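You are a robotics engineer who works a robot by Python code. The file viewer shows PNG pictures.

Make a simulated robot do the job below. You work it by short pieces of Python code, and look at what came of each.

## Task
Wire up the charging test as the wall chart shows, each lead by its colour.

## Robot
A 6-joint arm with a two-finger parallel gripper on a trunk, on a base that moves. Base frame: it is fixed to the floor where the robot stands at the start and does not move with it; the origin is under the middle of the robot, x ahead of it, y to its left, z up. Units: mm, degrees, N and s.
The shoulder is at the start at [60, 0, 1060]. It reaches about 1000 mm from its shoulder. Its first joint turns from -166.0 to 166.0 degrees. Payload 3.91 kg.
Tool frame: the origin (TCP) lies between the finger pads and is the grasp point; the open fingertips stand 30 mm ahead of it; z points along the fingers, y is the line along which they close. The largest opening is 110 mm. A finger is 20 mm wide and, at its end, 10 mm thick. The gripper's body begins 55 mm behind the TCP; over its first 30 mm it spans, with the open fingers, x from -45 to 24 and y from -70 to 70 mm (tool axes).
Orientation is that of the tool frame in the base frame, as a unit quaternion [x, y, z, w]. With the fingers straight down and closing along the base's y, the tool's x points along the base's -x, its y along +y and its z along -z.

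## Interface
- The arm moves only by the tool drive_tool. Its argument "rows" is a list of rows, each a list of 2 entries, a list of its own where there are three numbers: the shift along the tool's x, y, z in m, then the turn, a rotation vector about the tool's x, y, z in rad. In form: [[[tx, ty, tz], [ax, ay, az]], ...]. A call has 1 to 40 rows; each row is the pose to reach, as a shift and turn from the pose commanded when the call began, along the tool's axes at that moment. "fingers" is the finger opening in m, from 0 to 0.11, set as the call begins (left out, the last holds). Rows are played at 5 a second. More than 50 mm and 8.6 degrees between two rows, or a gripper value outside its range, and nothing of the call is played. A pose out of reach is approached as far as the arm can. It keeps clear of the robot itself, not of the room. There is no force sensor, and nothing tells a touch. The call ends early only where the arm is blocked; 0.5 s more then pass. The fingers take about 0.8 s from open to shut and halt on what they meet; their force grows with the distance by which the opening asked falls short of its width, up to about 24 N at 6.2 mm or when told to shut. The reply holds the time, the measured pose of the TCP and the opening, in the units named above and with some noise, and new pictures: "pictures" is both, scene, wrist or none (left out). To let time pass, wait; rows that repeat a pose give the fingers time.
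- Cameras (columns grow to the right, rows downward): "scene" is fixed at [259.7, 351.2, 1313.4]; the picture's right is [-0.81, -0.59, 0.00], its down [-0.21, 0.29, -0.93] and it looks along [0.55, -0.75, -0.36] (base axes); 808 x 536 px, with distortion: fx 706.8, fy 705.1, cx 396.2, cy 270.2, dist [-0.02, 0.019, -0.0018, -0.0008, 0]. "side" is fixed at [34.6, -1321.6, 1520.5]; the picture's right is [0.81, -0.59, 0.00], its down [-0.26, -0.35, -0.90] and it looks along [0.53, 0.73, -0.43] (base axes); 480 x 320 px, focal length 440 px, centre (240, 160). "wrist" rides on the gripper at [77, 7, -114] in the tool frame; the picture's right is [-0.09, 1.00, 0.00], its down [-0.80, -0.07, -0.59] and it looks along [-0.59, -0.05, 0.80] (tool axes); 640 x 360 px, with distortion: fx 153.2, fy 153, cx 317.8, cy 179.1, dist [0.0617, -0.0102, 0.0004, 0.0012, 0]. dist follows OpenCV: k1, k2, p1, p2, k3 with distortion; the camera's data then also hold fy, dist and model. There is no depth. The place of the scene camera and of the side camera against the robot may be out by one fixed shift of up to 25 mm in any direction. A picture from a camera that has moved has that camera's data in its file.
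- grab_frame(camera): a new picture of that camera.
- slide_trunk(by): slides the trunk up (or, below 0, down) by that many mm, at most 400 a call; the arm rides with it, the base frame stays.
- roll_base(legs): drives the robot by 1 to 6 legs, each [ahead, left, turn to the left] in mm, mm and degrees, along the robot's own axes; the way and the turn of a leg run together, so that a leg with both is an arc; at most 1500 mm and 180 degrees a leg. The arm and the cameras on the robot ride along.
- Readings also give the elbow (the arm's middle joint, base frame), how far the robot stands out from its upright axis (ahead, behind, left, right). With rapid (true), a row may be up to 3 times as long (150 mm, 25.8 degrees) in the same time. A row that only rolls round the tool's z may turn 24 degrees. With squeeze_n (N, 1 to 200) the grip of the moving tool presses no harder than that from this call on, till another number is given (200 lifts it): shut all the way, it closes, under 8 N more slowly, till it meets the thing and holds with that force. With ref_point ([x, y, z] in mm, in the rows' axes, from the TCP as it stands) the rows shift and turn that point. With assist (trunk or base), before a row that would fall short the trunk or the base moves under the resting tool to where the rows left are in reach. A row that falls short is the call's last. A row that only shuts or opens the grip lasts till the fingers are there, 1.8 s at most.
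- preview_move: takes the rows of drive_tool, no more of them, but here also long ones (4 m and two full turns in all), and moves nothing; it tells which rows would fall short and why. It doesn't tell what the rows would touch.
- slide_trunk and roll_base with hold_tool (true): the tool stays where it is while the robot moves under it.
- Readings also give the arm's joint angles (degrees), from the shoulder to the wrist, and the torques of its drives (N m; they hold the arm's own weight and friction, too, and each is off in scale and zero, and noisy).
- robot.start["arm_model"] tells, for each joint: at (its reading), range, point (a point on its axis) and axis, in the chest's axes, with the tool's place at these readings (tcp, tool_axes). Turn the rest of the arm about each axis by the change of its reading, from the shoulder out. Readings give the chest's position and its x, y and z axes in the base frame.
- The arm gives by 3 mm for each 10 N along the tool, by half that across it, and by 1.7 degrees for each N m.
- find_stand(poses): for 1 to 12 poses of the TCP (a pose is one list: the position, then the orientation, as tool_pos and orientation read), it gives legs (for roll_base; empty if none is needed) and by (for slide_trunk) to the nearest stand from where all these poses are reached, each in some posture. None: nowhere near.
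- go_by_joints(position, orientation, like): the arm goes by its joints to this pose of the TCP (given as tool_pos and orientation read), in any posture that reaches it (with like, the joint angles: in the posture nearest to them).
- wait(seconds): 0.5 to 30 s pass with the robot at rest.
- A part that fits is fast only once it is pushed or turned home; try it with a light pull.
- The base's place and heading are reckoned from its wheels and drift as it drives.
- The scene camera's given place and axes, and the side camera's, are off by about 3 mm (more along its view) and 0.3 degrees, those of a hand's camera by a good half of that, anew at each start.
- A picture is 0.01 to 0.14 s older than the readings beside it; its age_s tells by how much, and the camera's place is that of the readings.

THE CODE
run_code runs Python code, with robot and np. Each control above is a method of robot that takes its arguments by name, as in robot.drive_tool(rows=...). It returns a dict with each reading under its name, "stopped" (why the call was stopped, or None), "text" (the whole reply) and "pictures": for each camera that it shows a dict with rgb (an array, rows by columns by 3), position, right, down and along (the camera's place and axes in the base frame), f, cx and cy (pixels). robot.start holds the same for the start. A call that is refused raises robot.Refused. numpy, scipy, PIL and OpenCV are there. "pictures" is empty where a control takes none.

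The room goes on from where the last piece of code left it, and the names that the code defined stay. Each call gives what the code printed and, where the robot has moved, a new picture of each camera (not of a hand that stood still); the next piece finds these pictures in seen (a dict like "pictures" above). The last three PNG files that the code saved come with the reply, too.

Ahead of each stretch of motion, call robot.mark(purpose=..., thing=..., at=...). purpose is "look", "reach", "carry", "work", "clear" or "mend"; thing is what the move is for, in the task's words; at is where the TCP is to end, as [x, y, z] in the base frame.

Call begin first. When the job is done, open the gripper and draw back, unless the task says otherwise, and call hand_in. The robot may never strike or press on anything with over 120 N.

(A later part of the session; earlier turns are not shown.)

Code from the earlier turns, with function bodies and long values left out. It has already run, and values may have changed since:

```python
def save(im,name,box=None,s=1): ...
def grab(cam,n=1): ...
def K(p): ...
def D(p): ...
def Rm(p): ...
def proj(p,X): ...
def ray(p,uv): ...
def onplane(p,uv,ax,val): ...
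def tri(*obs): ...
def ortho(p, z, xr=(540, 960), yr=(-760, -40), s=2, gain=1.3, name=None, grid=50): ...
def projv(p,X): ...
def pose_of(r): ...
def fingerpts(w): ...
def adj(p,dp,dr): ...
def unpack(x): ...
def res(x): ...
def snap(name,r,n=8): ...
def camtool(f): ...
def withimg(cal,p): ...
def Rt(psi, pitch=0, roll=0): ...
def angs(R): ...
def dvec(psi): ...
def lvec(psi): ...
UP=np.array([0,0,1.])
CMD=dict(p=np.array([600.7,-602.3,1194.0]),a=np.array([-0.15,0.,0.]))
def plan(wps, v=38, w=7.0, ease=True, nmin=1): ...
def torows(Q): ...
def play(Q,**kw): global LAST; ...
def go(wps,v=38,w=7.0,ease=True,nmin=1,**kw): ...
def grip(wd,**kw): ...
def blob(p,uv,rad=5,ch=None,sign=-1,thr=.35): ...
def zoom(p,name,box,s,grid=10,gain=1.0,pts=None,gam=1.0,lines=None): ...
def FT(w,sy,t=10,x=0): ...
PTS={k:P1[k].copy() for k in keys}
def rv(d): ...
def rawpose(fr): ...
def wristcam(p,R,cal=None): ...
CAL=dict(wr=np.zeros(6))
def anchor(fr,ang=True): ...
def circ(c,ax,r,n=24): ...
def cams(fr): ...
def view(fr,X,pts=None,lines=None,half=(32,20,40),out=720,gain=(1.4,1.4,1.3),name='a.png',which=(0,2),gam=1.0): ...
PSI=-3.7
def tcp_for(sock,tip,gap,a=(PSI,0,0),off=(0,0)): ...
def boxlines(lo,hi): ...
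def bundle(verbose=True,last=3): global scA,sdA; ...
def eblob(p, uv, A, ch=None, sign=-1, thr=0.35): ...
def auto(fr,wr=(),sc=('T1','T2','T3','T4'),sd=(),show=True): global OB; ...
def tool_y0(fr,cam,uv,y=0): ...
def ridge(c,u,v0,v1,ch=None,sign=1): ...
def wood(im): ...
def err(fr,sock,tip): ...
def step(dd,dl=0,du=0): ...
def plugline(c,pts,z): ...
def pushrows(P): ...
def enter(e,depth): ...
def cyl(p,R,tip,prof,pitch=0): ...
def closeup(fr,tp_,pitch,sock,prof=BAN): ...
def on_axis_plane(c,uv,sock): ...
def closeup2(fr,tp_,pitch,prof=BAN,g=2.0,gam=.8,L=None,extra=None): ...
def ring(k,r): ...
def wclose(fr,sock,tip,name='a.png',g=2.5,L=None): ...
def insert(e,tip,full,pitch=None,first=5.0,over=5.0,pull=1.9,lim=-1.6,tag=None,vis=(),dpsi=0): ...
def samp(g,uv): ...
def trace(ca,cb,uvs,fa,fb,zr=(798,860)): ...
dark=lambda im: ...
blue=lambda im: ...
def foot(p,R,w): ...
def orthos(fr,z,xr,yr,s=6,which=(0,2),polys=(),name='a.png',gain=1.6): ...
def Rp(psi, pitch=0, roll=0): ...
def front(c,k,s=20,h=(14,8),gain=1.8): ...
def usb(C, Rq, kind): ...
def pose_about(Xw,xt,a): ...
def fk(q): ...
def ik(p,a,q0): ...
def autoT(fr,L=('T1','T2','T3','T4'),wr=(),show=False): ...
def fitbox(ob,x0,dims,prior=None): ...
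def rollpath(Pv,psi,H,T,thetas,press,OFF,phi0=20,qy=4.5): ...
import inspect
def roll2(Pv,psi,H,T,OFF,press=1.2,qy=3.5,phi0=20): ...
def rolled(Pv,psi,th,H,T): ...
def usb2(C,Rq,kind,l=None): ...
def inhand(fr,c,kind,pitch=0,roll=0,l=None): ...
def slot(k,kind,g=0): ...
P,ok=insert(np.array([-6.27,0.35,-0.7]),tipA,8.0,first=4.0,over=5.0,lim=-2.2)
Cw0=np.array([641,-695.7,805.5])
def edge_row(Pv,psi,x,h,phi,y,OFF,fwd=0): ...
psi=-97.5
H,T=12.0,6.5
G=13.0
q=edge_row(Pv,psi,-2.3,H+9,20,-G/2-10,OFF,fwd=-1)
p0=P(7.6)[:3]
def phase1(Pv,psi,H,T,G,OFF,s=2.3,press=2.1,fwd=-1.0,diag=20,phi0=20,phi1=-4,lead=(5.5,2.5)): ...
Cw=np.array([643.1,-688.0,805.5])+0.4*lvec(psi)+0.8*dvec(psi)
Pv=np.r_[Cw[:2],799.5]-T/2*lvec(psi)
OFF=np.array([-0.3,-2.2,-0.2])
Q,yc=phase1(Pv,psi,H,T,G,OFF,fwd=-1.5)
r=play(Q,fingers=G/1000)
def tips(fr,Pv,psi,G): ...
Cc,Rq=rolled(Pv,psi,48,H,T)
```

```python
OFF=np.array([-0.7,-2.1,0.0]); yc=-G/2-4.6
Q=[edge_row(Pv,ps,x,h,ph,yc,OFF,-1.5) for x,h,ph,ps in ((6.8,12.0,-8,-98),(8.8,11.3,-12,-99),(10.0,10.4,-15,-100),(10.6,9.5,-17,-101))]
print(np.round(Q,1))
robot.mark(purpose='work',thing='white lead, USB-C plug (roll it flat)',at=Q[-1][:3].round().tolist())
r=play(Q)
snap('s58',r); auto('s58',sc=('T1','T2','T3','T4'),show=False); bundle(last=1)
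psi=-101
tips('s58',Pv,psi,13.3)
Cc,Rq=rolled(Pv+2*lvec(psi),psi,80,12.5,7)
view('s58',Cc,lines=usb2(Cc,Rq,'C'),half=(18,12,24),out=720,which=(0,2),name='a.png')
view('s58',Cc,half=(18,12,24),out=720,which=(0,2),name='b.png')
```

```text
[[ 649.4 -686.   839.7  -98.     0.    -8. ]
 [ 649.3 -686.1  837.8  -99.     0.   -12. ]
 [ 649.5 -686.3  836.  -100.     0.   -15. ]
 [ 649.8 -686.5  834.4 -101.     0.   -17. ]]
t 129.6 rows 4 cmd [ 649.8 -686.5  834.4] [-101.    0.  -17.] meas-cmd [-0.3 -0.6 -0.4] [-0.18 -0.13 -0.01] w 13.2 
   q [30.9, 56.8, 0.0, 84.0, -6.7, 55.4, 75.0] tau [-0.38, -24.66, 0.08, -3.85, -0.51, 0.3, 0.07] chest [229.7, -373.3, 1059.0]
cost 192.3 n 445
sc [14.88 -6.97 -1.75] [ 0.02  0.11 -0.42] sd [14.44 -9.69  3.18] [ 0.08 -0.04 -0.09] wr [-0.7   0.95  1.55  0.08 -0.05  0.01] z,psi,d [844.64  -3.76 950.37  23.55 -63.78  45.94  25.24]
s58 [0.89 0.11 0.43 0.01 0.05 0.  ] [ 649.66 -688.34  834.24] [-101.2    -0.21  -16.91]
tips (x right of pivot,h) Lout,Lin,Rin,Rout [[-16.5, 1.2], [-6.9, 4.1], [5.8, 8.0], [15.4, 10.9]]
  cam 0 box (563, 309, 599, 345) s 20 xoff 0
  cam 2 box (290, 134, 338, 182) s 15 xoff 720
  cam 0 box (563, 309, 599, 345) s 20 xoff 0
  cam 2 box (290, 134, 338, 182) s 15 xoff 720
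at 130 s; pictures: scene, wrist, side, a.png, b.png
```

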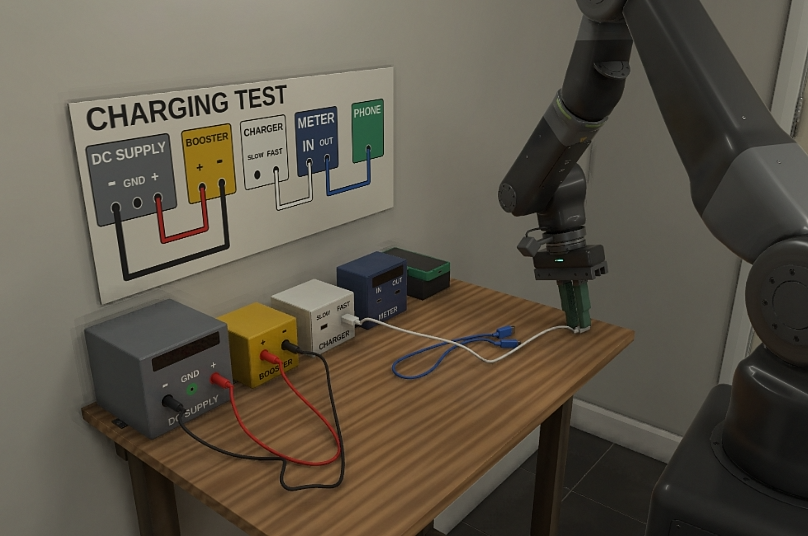

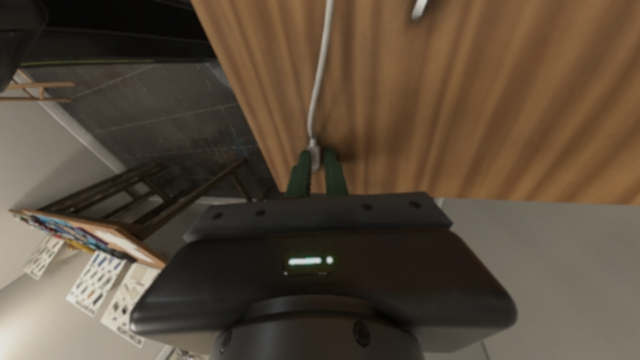

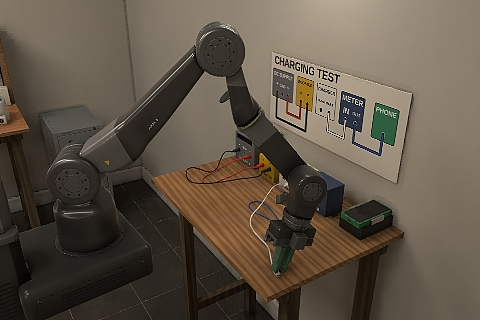

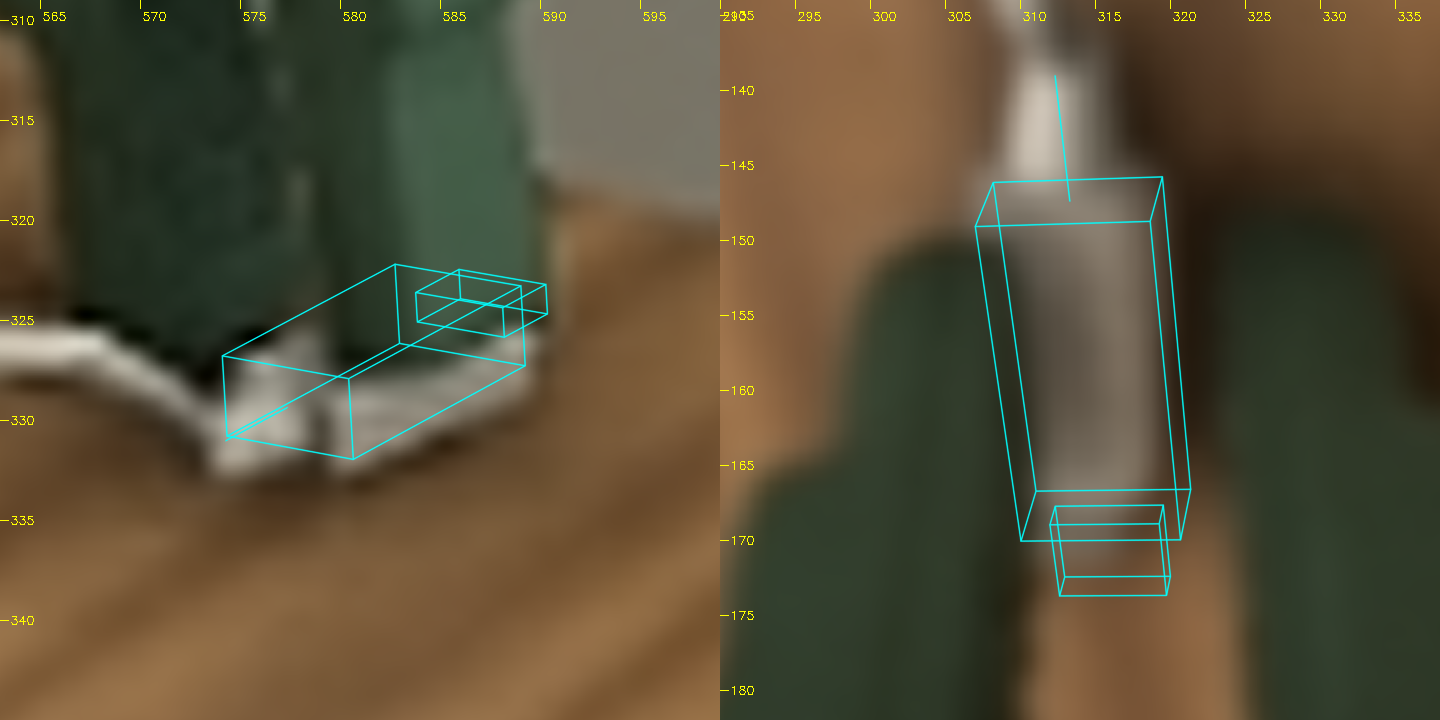

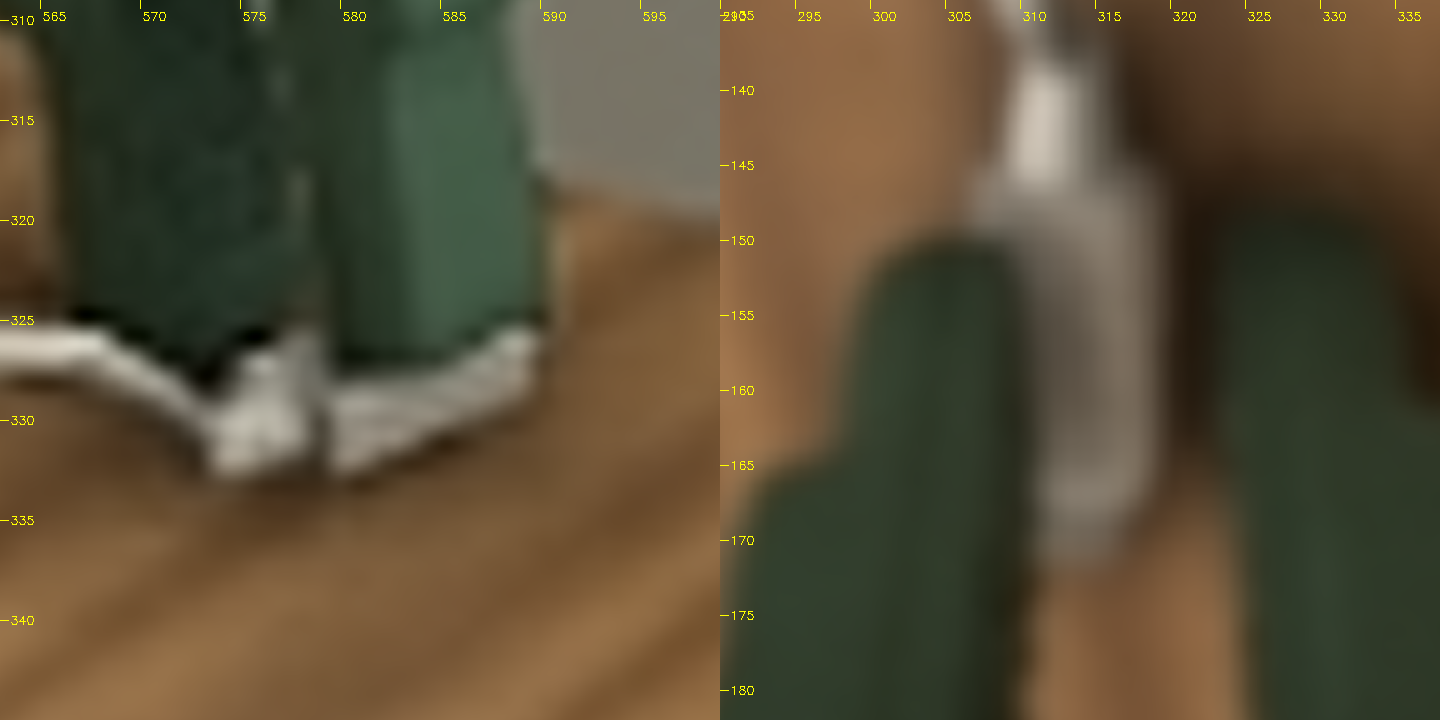

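```python
X0=CMD['p']+Rt(*CMD['a'])@[0,0,30]
Q=[np.r_[pose_about(X0-lvec(psi)*s+UP*u,[0,0,30],np.array([ps,0,-17])),ps,0,-17] for s,u,ps in ((2,0.5,-103),(5.5,0.7,-105),(9.5,.7,-106))]
robot.mark(purpose='reach',thing='white lead, USB-C plug',at=Q[-1][:3].round().tolist())
r=play(Q); psi=-106
snap('s59',r); auto('s59',sc=('T1','T2','T3','T4'),show=False); bundle(last=1)
tips('s59',Pv,psi,13.3)
p,R=CAL['T']['s59']; Cc=p+R@[0,0,30]
view('s59',Cc,half=(18,12,24),out=720,which=(0,2),name='b.png')
```

```text
t 130.6 rows 3 cmd [ 640.3 -685.5  835.1] [-106.    0.  -17.] meas-cmd [ 0.9 -1.1 -0.2] [0.07 0.07 0.1 ] w 13.2 
   q [31.8, 56.2, 0.0, 85.0, -5.6, 55.1, 78.1] tau [-0.26, -25.21, 0.15, -3.69, -0.48, 0.3, 0.02] chest [229.6, -373.3, 1059.0]
cost 194.1 n 449
sc [14.8  -6.99 -1.66] [ 0.02  0.11 -0.41] sd [14.44 -9.71  3.26] [ 0.08 -0.03 -0.09] wr [-0.7   0.95  1.55  0.08 -0.05  0.01] z,psi,d [844.64  -3.76 950.36  23.56 -63.79  45.94  25.24]
s59 [ 0.16  0.17 -0.4  -0.02 -0.   -0.02] [ 640.71 -687.17  834.91] [-105.98    0.01  -16.74]
tips (x right of pivot,h) Lout,Lin,Rin,Rout [[-7.5, 1.9], [2.1, 4.8], [14.8, 8.6], [24.4, 11.5]]
  cam 0 box (565, 309, 601, 345) s 20 xoff 0
  cam 2 box (293, 133, 341, 181) s 15 xoff 720
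at 131 s; pictures: scene, wrist, side, b.png
```

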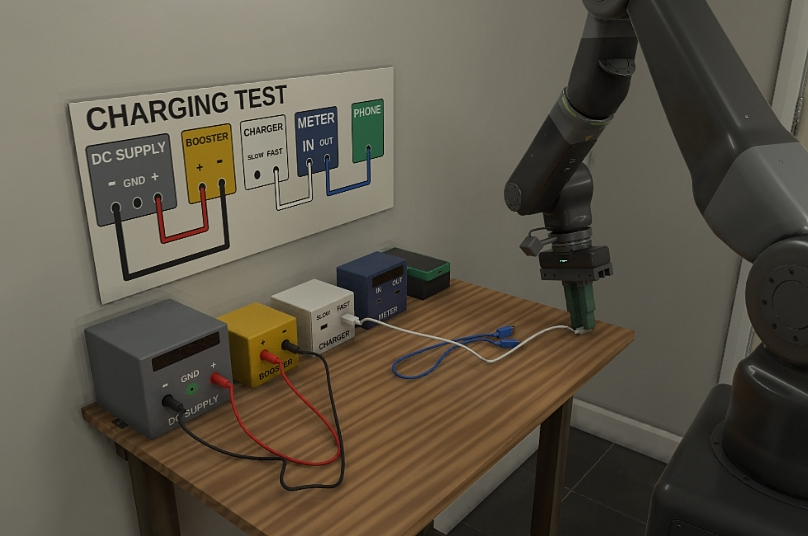

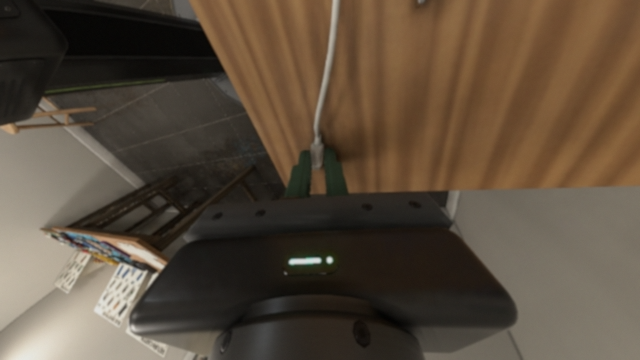

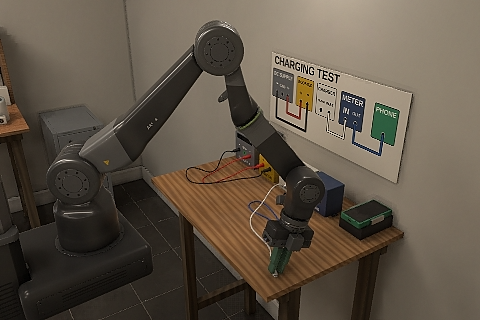

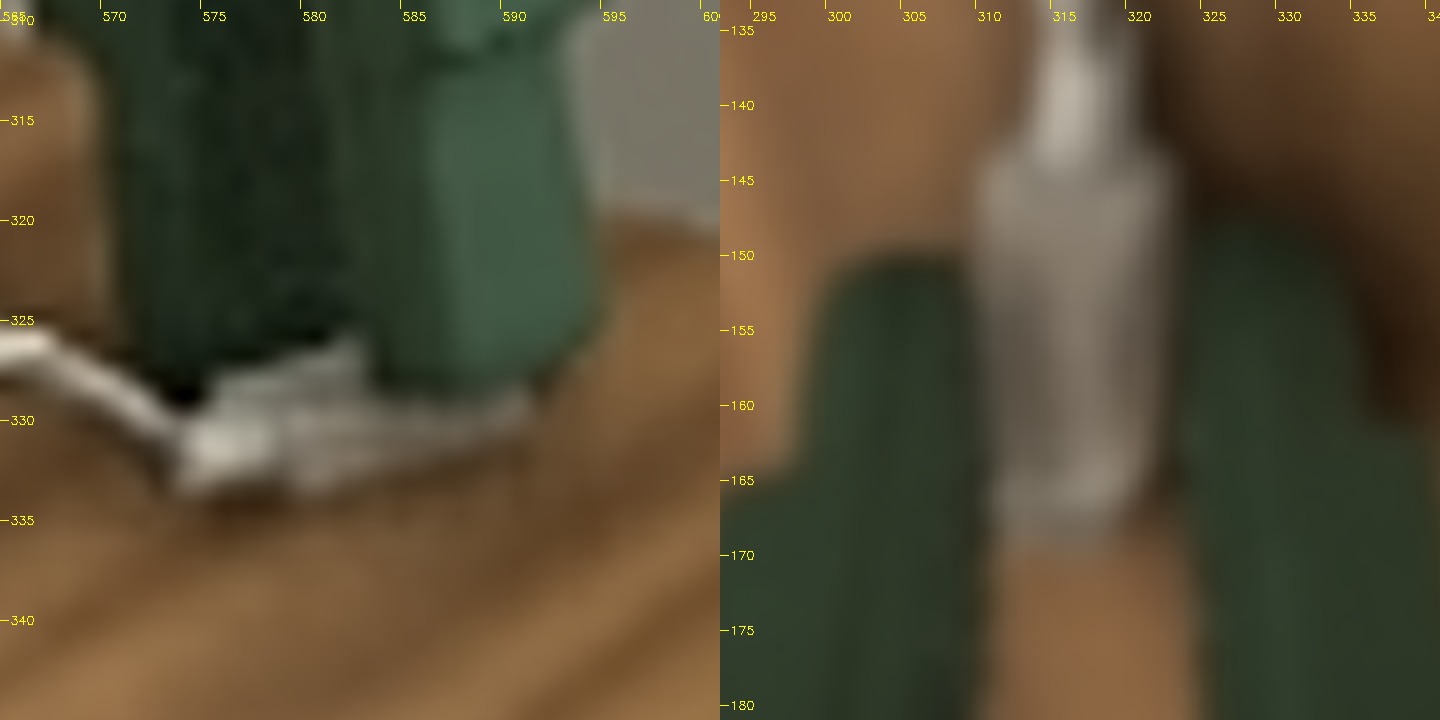

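```python
p,R=CAL['T']['s59']
c0,c1,c2,_,_=cams('s59')
A1=onplane(c2,(316.4,144.5),806.3); A2=onplane(c2,(315.7,167.3),806.3); print(A1,A2,np.linalg.norm(A2-A1),np.degrees(np.arctan2(*(A2-A1)[[1,0]])))
Cc=(A1+A2)/2; Cc[2]=803.2; ps=np.degrees(np.arctan2(*(A2-A1)[[1,0]]))
view('s59',Cc,lines=usb2(Cc,Rp(ps,0,180),'C'),half=(14,10,20),out=720,which=(0,2),name='a.png')
view('s59',Cc,lines=usb2(Cc,Rp(ps,0,180),'C'),half=(14,10,20),out=720,which=(1,),name='b.png')
view('s59',Cc,half=(14,10,20),out=720,which=(0,1),name='c.png')
print(R.T@(Cc-p))
```

```text
Traceback (most recent call last):
  File "code94", line 4, in <module>
    A1=onplane(c2,(316.4,144.5),806.3); A2=onplane(c2,(315.7,167.3),806.3); print(A1,A2,np.linalg.norm(A2-A1),np.degrees(np.arctan2(*(A2-A1)[[1,0]])))
TypeError: onplane() missing 1 required positional argument: 'val'
at 131 s; pictures: none, as the robot has not moved
```

```python
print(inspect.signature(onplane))
from scipy.optimize import least_squares
def onz(c,uv,z,x0):
    return np.r_[least_squares(lambda x: projv(c,np.r_[x,z])[0]-np.array(uv),x0[:2]).x,z]
p,R=CAL['T']['s59']
c0,c1,c2,_,_=cams('s59')
A1=onz(c2,(316.9,144.5),806.3,p); A2=onz(c2,(316.2,167.3),806.3,p); ps=np.degrees(np.arctan2(*(A2-A1)[[1,0]])); print(A1,A2,np.linalg.norm(A2-A1),ps)
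Cc=(A1+A2)/2; Cc[2]=803.2
view('s59',Cc,lines=usb2(Cc,Rp(ps,0,180),'C'),half=(14,10,20),out=720,which=(0,2),name='a.png')
view('s59',Cc,lines=usb2(Cc,Rp(ps,0,180),'C'),half=(14,10,20),out=720,which=(1,),name='b.png')
view('s59',Cc,half=(14,10,20),out=720,which=(0,1),name='c.png')
print(R.T@(Cc-p))
```

```text
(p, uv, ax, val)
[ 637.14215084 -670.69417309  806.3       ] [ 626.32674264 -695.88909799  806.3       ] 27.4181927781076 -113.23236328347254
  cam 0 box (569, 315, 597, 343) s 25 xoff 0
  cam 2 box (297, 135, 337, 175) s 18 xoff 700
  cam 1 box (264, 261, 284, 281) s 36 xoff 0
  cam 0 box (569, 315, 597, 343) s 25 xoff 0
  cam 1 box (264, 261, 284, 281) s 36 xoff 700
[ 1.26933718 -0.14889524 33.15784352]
at 131 s; pictures: a.png, b.png, c.png
```

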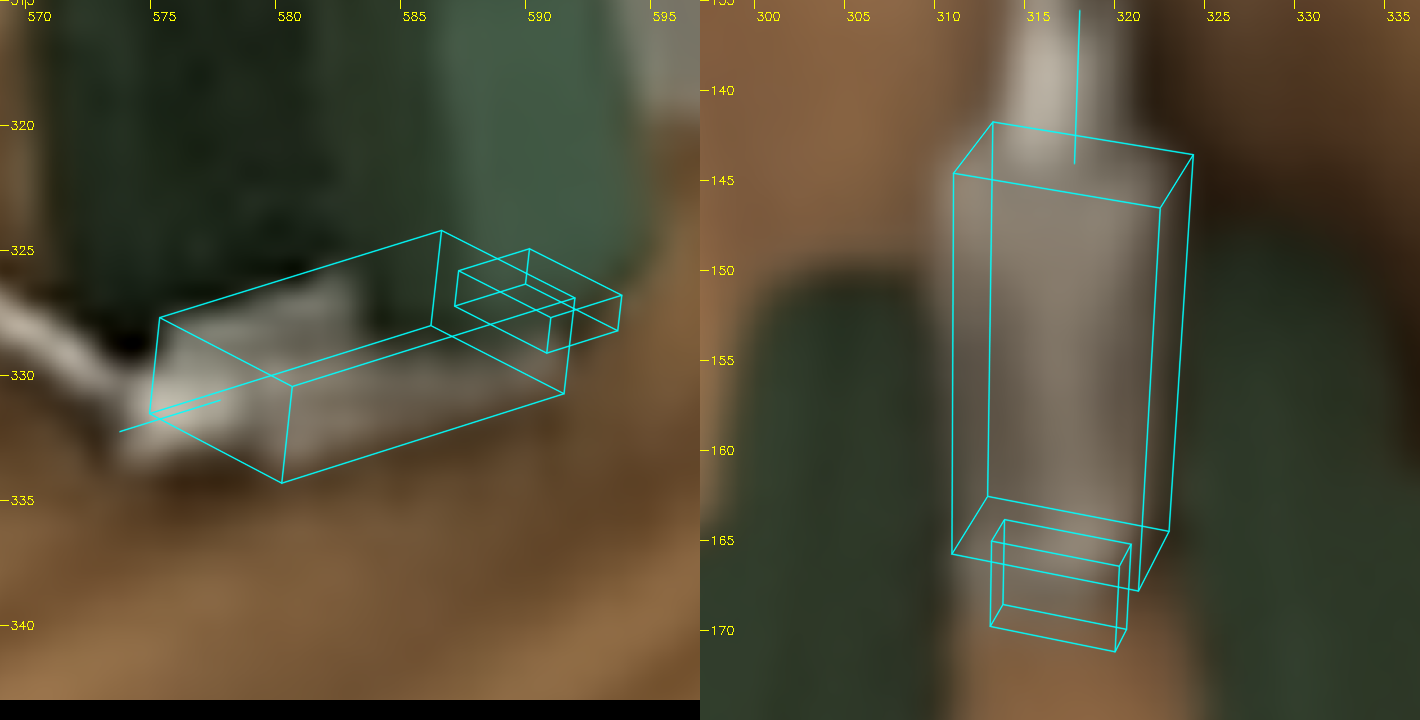

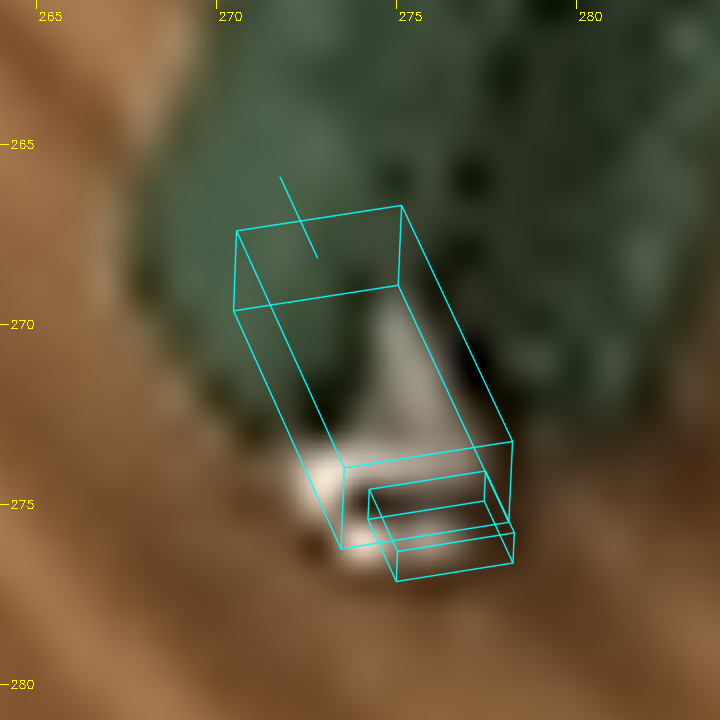

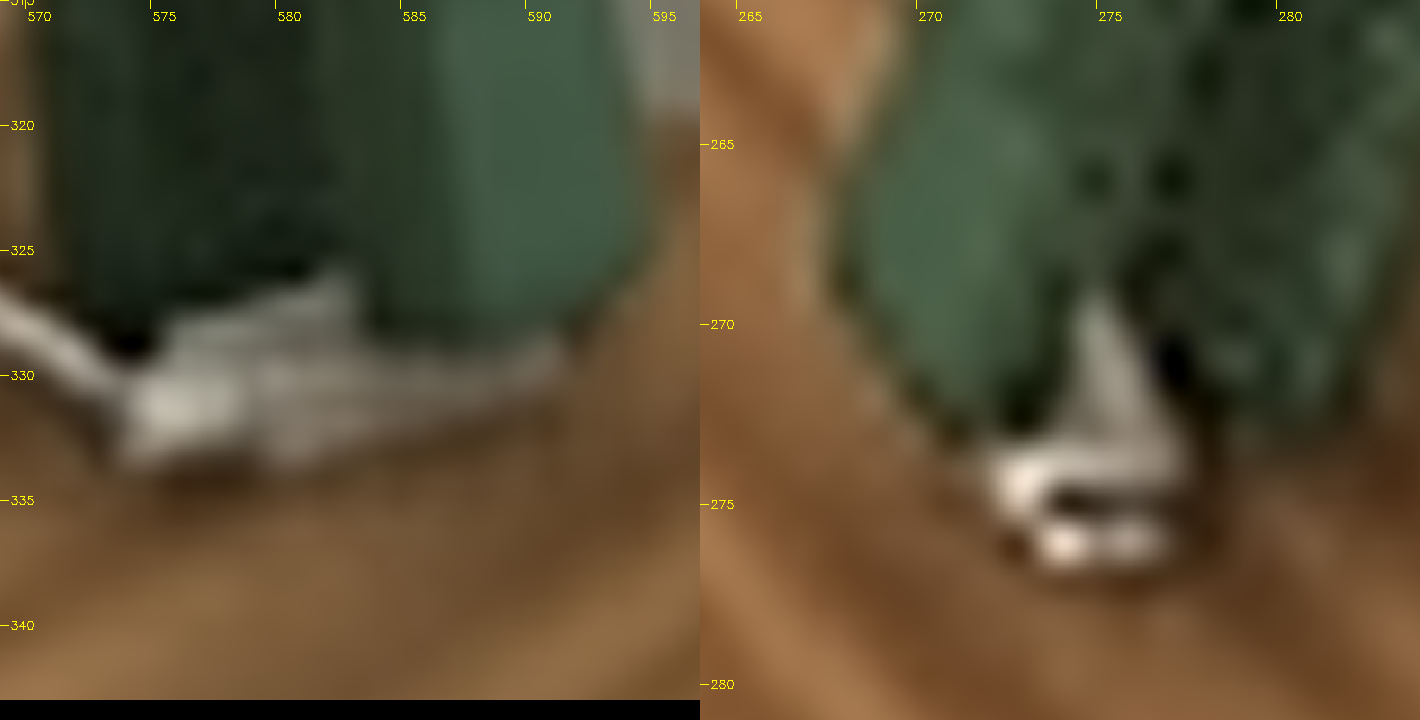

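```python
xt=[10,6.6,30]
X0=CMD['p']+Rt(*CMD['a'])@xt
Q=[np.r_[pose_about(X0-lvec(ps)*s-dvec(ps)*b+UP*u,xt,np.array([ps,0,-17])),ps,0,-17] for s,b,u,ps in ((0,.7,0,-109.5),(0.3,1.7,0,-114.5),(1,2.5,-.1,-119))]
robot.mark(purpose='reach',thing='white lead, USB-C plug',at=Q[-1][:3].round().tolist())
r=play(Q); psi=-119
snap('s60',r); auto('s60',sc=('T1','T2','T3','T4'),show=False); bundle(last=1)
tips('s60',Pv,psi,13.3)
p,R=CAL['T']['s60']; Cc=p+R@[0,0,30]
view('s60',Cc,half=(16,10,22),out=600,which=(0,1,2),name='b.png')
```

```text
t 131.4 rows 3 cmd [ 638.3 -682.4  835. ] [-119.    0.  -17.] meas-cmd [-0.7  0.2  0.6] [ 0.18  0.03 -0.13] w 13.2 
   q [33.1, 56.3, 0.0, 84.1, -1.5, 56.6, 86.9] tau [-0.55, -24.17, 0.15, -3.57, -0.48, 0.3, 0.0] chest [229.5, -373.5, 1059.0]
cost 199.3 n 453
sc [14.62 -7.01 -1.66] [ 0.02  0.1  -0.41] sd [14.35 -9.76  3.25] [ 0.08 -0.04 -0.09] wr [-0.66  0.94  1.52  0.08 -0.05  0.01] z,psi,d [844.67  -3.75 950.33  23.6  -63.83  45.94  25.24]
s60 [ 0.61  0.24 -0.19 -0.    0.04 -0.03] [ 637.61 -683.31  834.94] [-118.86   -0.    -17.11]
tips (x right of pivot,h) Lout,Lin,Rin,Rout [[-2.4, 1.9], [7.2, 4.8], [19.9, 8.7], [29.5, 11.7]]
  cam 0 box (567, 312, 599, 344) s 18 xoff 0
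  cam 1 box (262, 259, 282, 279) s 30 xoff 576
  cam 2 box (295, 135, 339, 179) s 13 xoff 1176
at 132 s; pictures: scene, wrist, side, b.png
```

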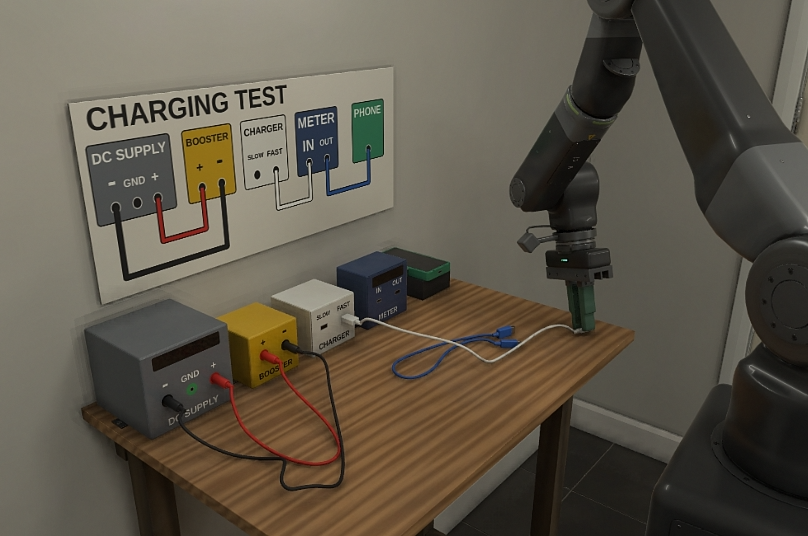

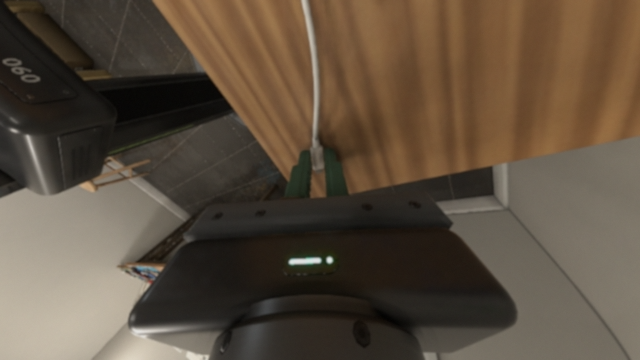

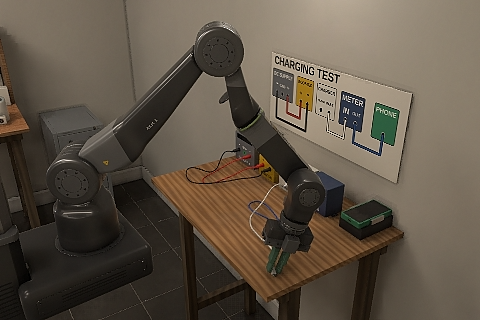

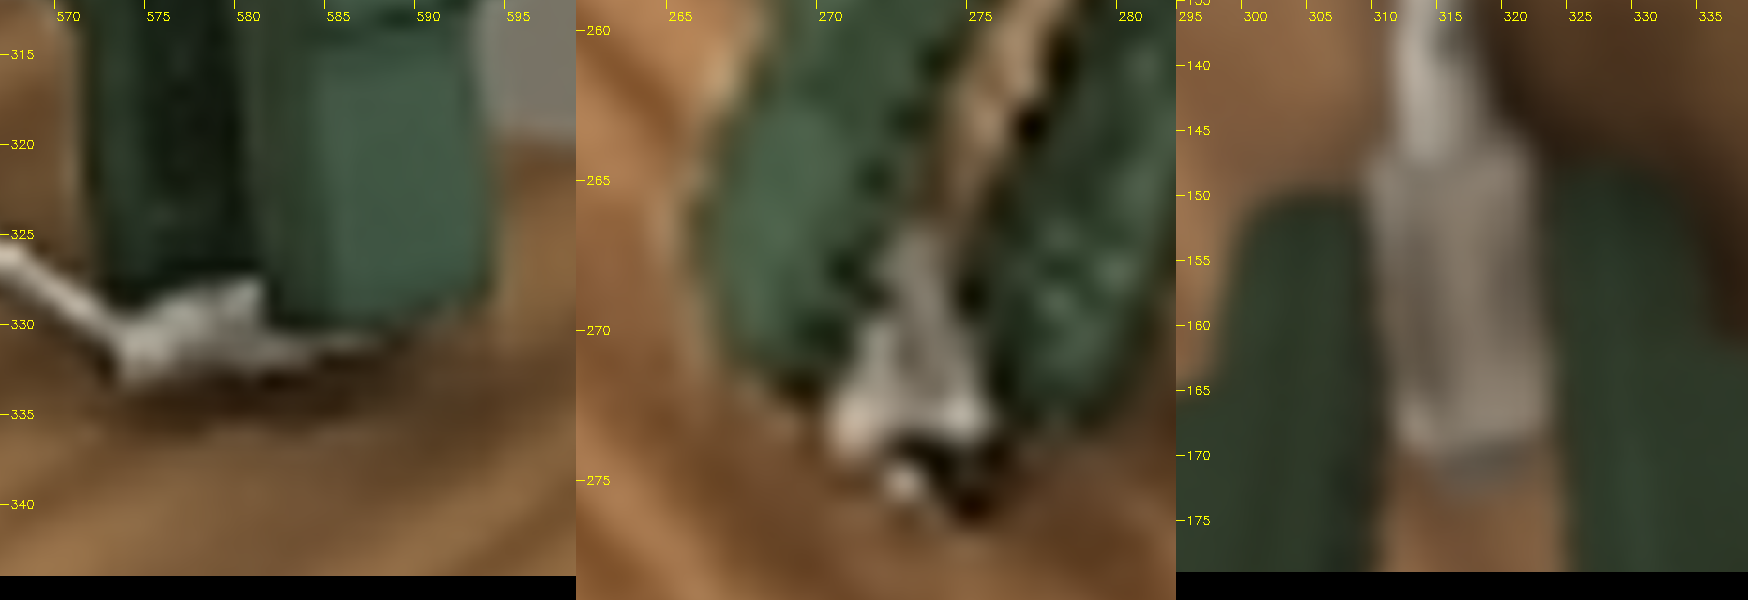

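```python
X0=CMD['p']+Rt(*CMD['a'])@[0,0,30]
print(X0)
Q=[np.r_[pose_about(np.r_[X0[:2]-lvec(psi)[:2]*s-dvec(psi)[:2]*b,z],[0,0,30],np.array([psi,0,ph])),psi,0,ph] for s,b,z,ph in ((0.2,.8,804.8,-14),(0.5,1.2,803.2,-10),(0.8,1.4,801.5,-5.5),(1,1.5,800.0,-1.8),(1,1.5,798.9,0))]
robot.mark(purpose='reach',thing='white lead, USB-C plug',at=Q[-1][:3].round().tolist())
r=play(Q,fingers=0,squeeze_n=2.5)
snap('s61',r); auto('s61',sc=('T1','T2','T3','T4'),show=False); bundle(last=1)
tips('s61',Pv,psi,12)
p,R=CAL['T']['s61']; Cc=p+R@[0,0,28]
view('s61',Cc,lines=inhand('s61',[-0.5,0,26.6],'C'),half=(16,10,22),out=600,which=(0,1,2),name='a.png')
view('s61',Cc,half=(16,10,22),out=600,which=(0,1,2),name='b.png')
```

```text
[ 630.63795622 -678.18089604  806.35467408]
t 133.0 rows 5 cmd [ 630.5 -676.4  828.9] [-119.    0.    0.] meas-cmd [ 0.4 -0.1  1.6] [0.02 0.   0.  ] w 12.3 
   q [33.5, 51.3, 0.0, 96.7, -0.1, 31.9, 85.7] tau [-0.68, -21.67, -0.12, -3.02, -0.37, -0.13, 0.02] chest [229.3, -373.2, 1058.9]
cost 199.8 n 457
sc [14.63 -7.03 -1.62] [ 0.02  0.11 -0.41] sd [14.38 -9.76  3.27] [ 0.08 -0.04 -0.09] wr [-0.67  0.94  1.52  0.08 -0.05  0.01] z,psi,d [844.67  -3.75 950.34  23.59 -63.83  45.94  25.24]
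s61 [-0.23 -0.09  0.03 -0.   -0.02 -0.  ] [ 630.46 -678.02  830.11] [-118.99    0.02    0.21]
tips (x right of pivot,h) Lout,Lin,Rin,Rout [[-2.6, 0.7], [7.4, 0.6], [19.4, 0.6], [29.4, 0.6]]
  cam 0 box (566, 315, 598, 347) s 18 xoff 0
  cam 1 box (262, 260, 282, 280) s 30 xoff 576
  cam 2 box (295, 136, 339, 180) s 13 xoff 1176
  cam 0 box (566, 315, 598, 347) s 18 xoff 0
  cam 1 box (262, 260, 282, 280) s 30 xoff 576
  cam 2 box (295, 136, 339, 180) s 13 xoff 1176
at 133 s; pictures: scene, wrist, side, a.png, b.png
```

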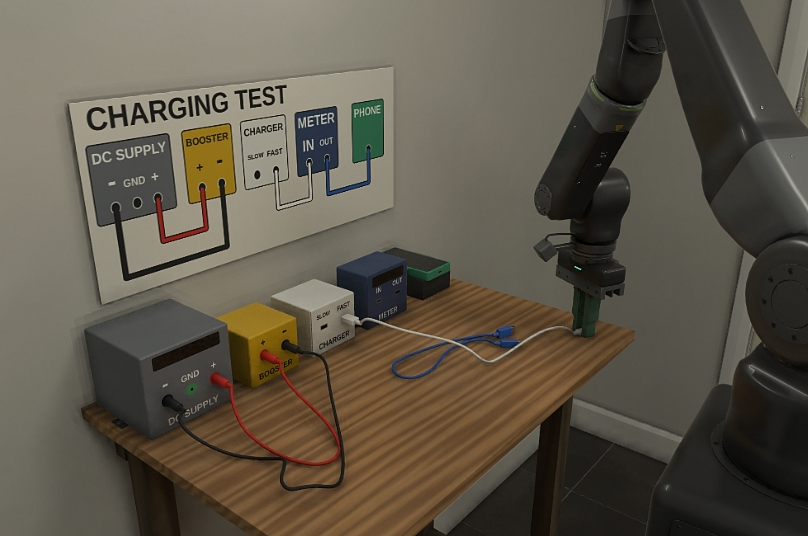

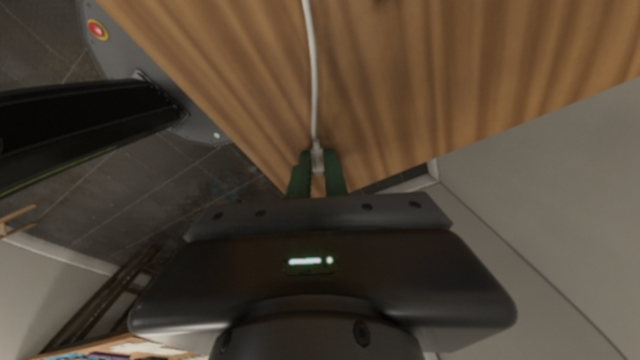

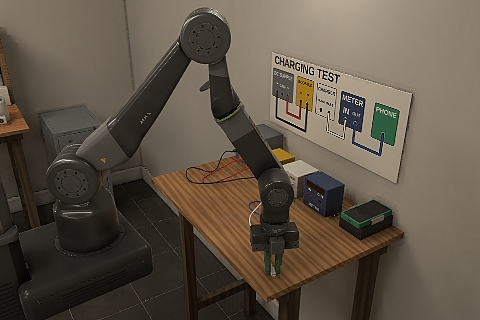

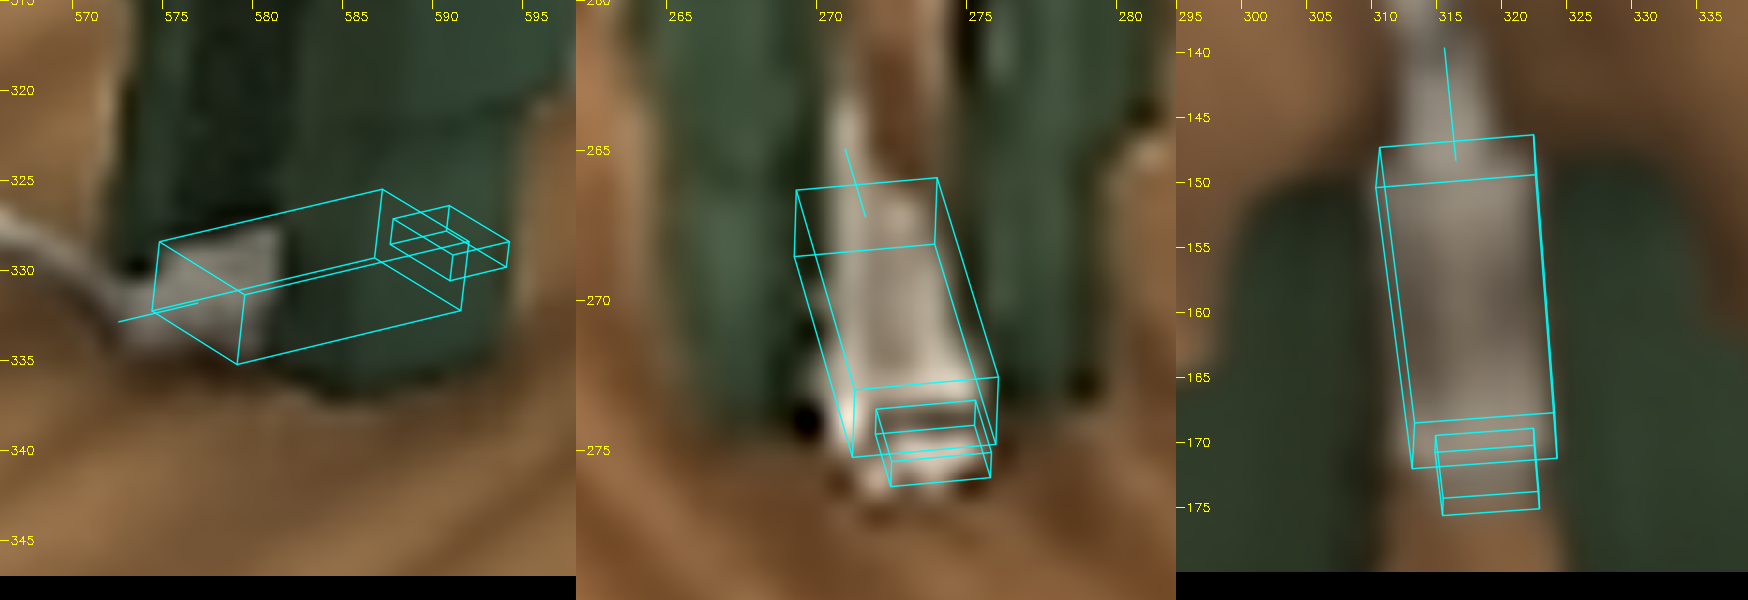

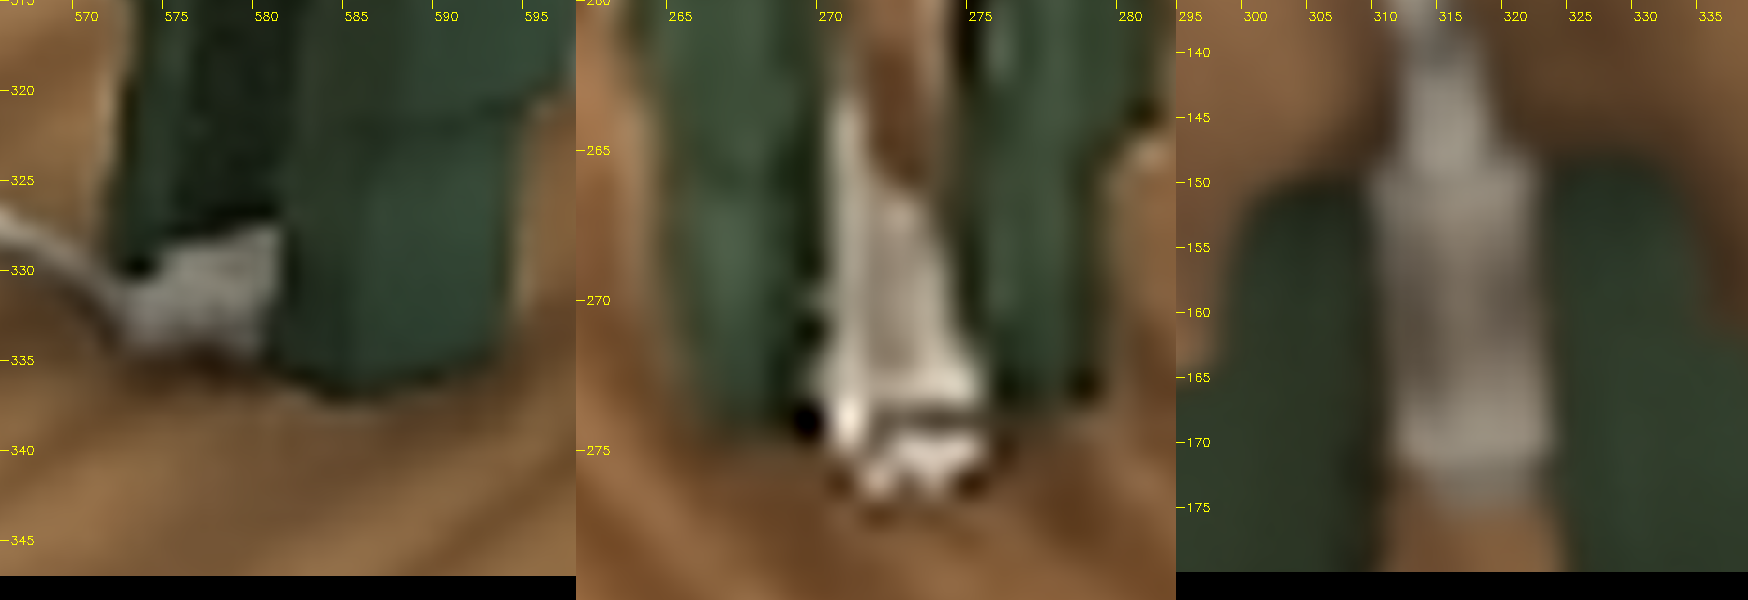

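```python
cC=np.array([-0.5,0,26.7]); tipC=cC+[-19.2,0,0]
pre=tcp_for('in',tipC,4.5)-np.array([-0.2,-0.8,0.0])
print(pre)
robot.mark(purpose='carry',thing='white lead, USB-C plug to METER IN',at=pre.round().tolist())
p0=CMD['p'].copy()
Q=plan([(p0+[2,1,20],-118),([680,-655,920],-96),([780,-595,945],-52),([858,-522,902],-12),(pre+step(-10,0,2),PSI),(pre,PSI)],v=36,w=7.5)
Q=np.vstack([[np.r_[p0+[0,0,.7],CMD['a']]],Q])
r=play(Q,fingers=0,squeeze_n=200)
snap('s62',r); auto('s62',wr=('slow','in','out','ph'),sc=('T1','T2','T3','T4')); bundle(last=1)
e=err('s62','in',tipC)
closeup2('s62',tipC,0,L=inhand('s62',cC,'C')+[slot('in','C')],g=1.6)
wclose('s62','in',tipC,g=2.2,L=inhand('s62',cC,'C')+[slot('in','C')],name='b.png')
```

```text
[ 895.1508812  -504.41119459  871.33217224]
t 137.5 rows 20 cmd [ 895.2 -504.4  871.3] [-3.7  0.   0. ] meas-cmd [ 0.  -0.4 -0.5] [-0.2   0.   -0.11] w 11.4 
   q [6.4, 59.7, 0.0, 64.3, -0.1, 56.0, -2.3] tau [-0.84, -28.55, 0.2, -5.47, -0.77, -0.11, 0.07] chest [228.8, -372.2, 1060.2]
 wr slow [441.74 168.86] [ 0.05 -0.19] 107
 wr in [317.53 177.55] [-1.84 -0.51] 11
 wr out [278.3  180.92] [ 0.83 -0.24] 29
 wr ph [172.41 188.71] [ 1.12 -0.22] 28
 sc T1 [419.35 247.43] [ 0.39 -0.54] 33
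 sc T2 [411.09 250.99] [ 0.13 -0.28] 24
 sc T3 [390.79 259.44] [ 0.28 -0.28] 29
 sc T4 [382.   262.71] [ 0.27 -0.64] 38
cost 210.0 n 465
sc [14.59 -7.09 -1.61] [ 0.02  0.11 -0.4 ] sd [14.45 -9.7   3.23] [ 0.08 -0.04 -0.09] wr [-0.64  0.94  1.52  0.08 -0.05  0.  ] z,psi,d [844.66  -3.75 950.31  23.61 -63.83  45.93  25.24]
s62 [-0.22 -0.4   0.63 -0.02  0.   -0.02] [ 895.23 -505.45  871.02] [-3.96 -0.13  0.06]
  big ('s62', 'wr', 'in') [2.24 0.28]
tip rel. socket (depth,left,up) [-4.23 -0.29 -0.36] ang [-3.96 -0.13  0.06]
at 138 s; pictures: scene, wrist, side, a.png, b.png
```

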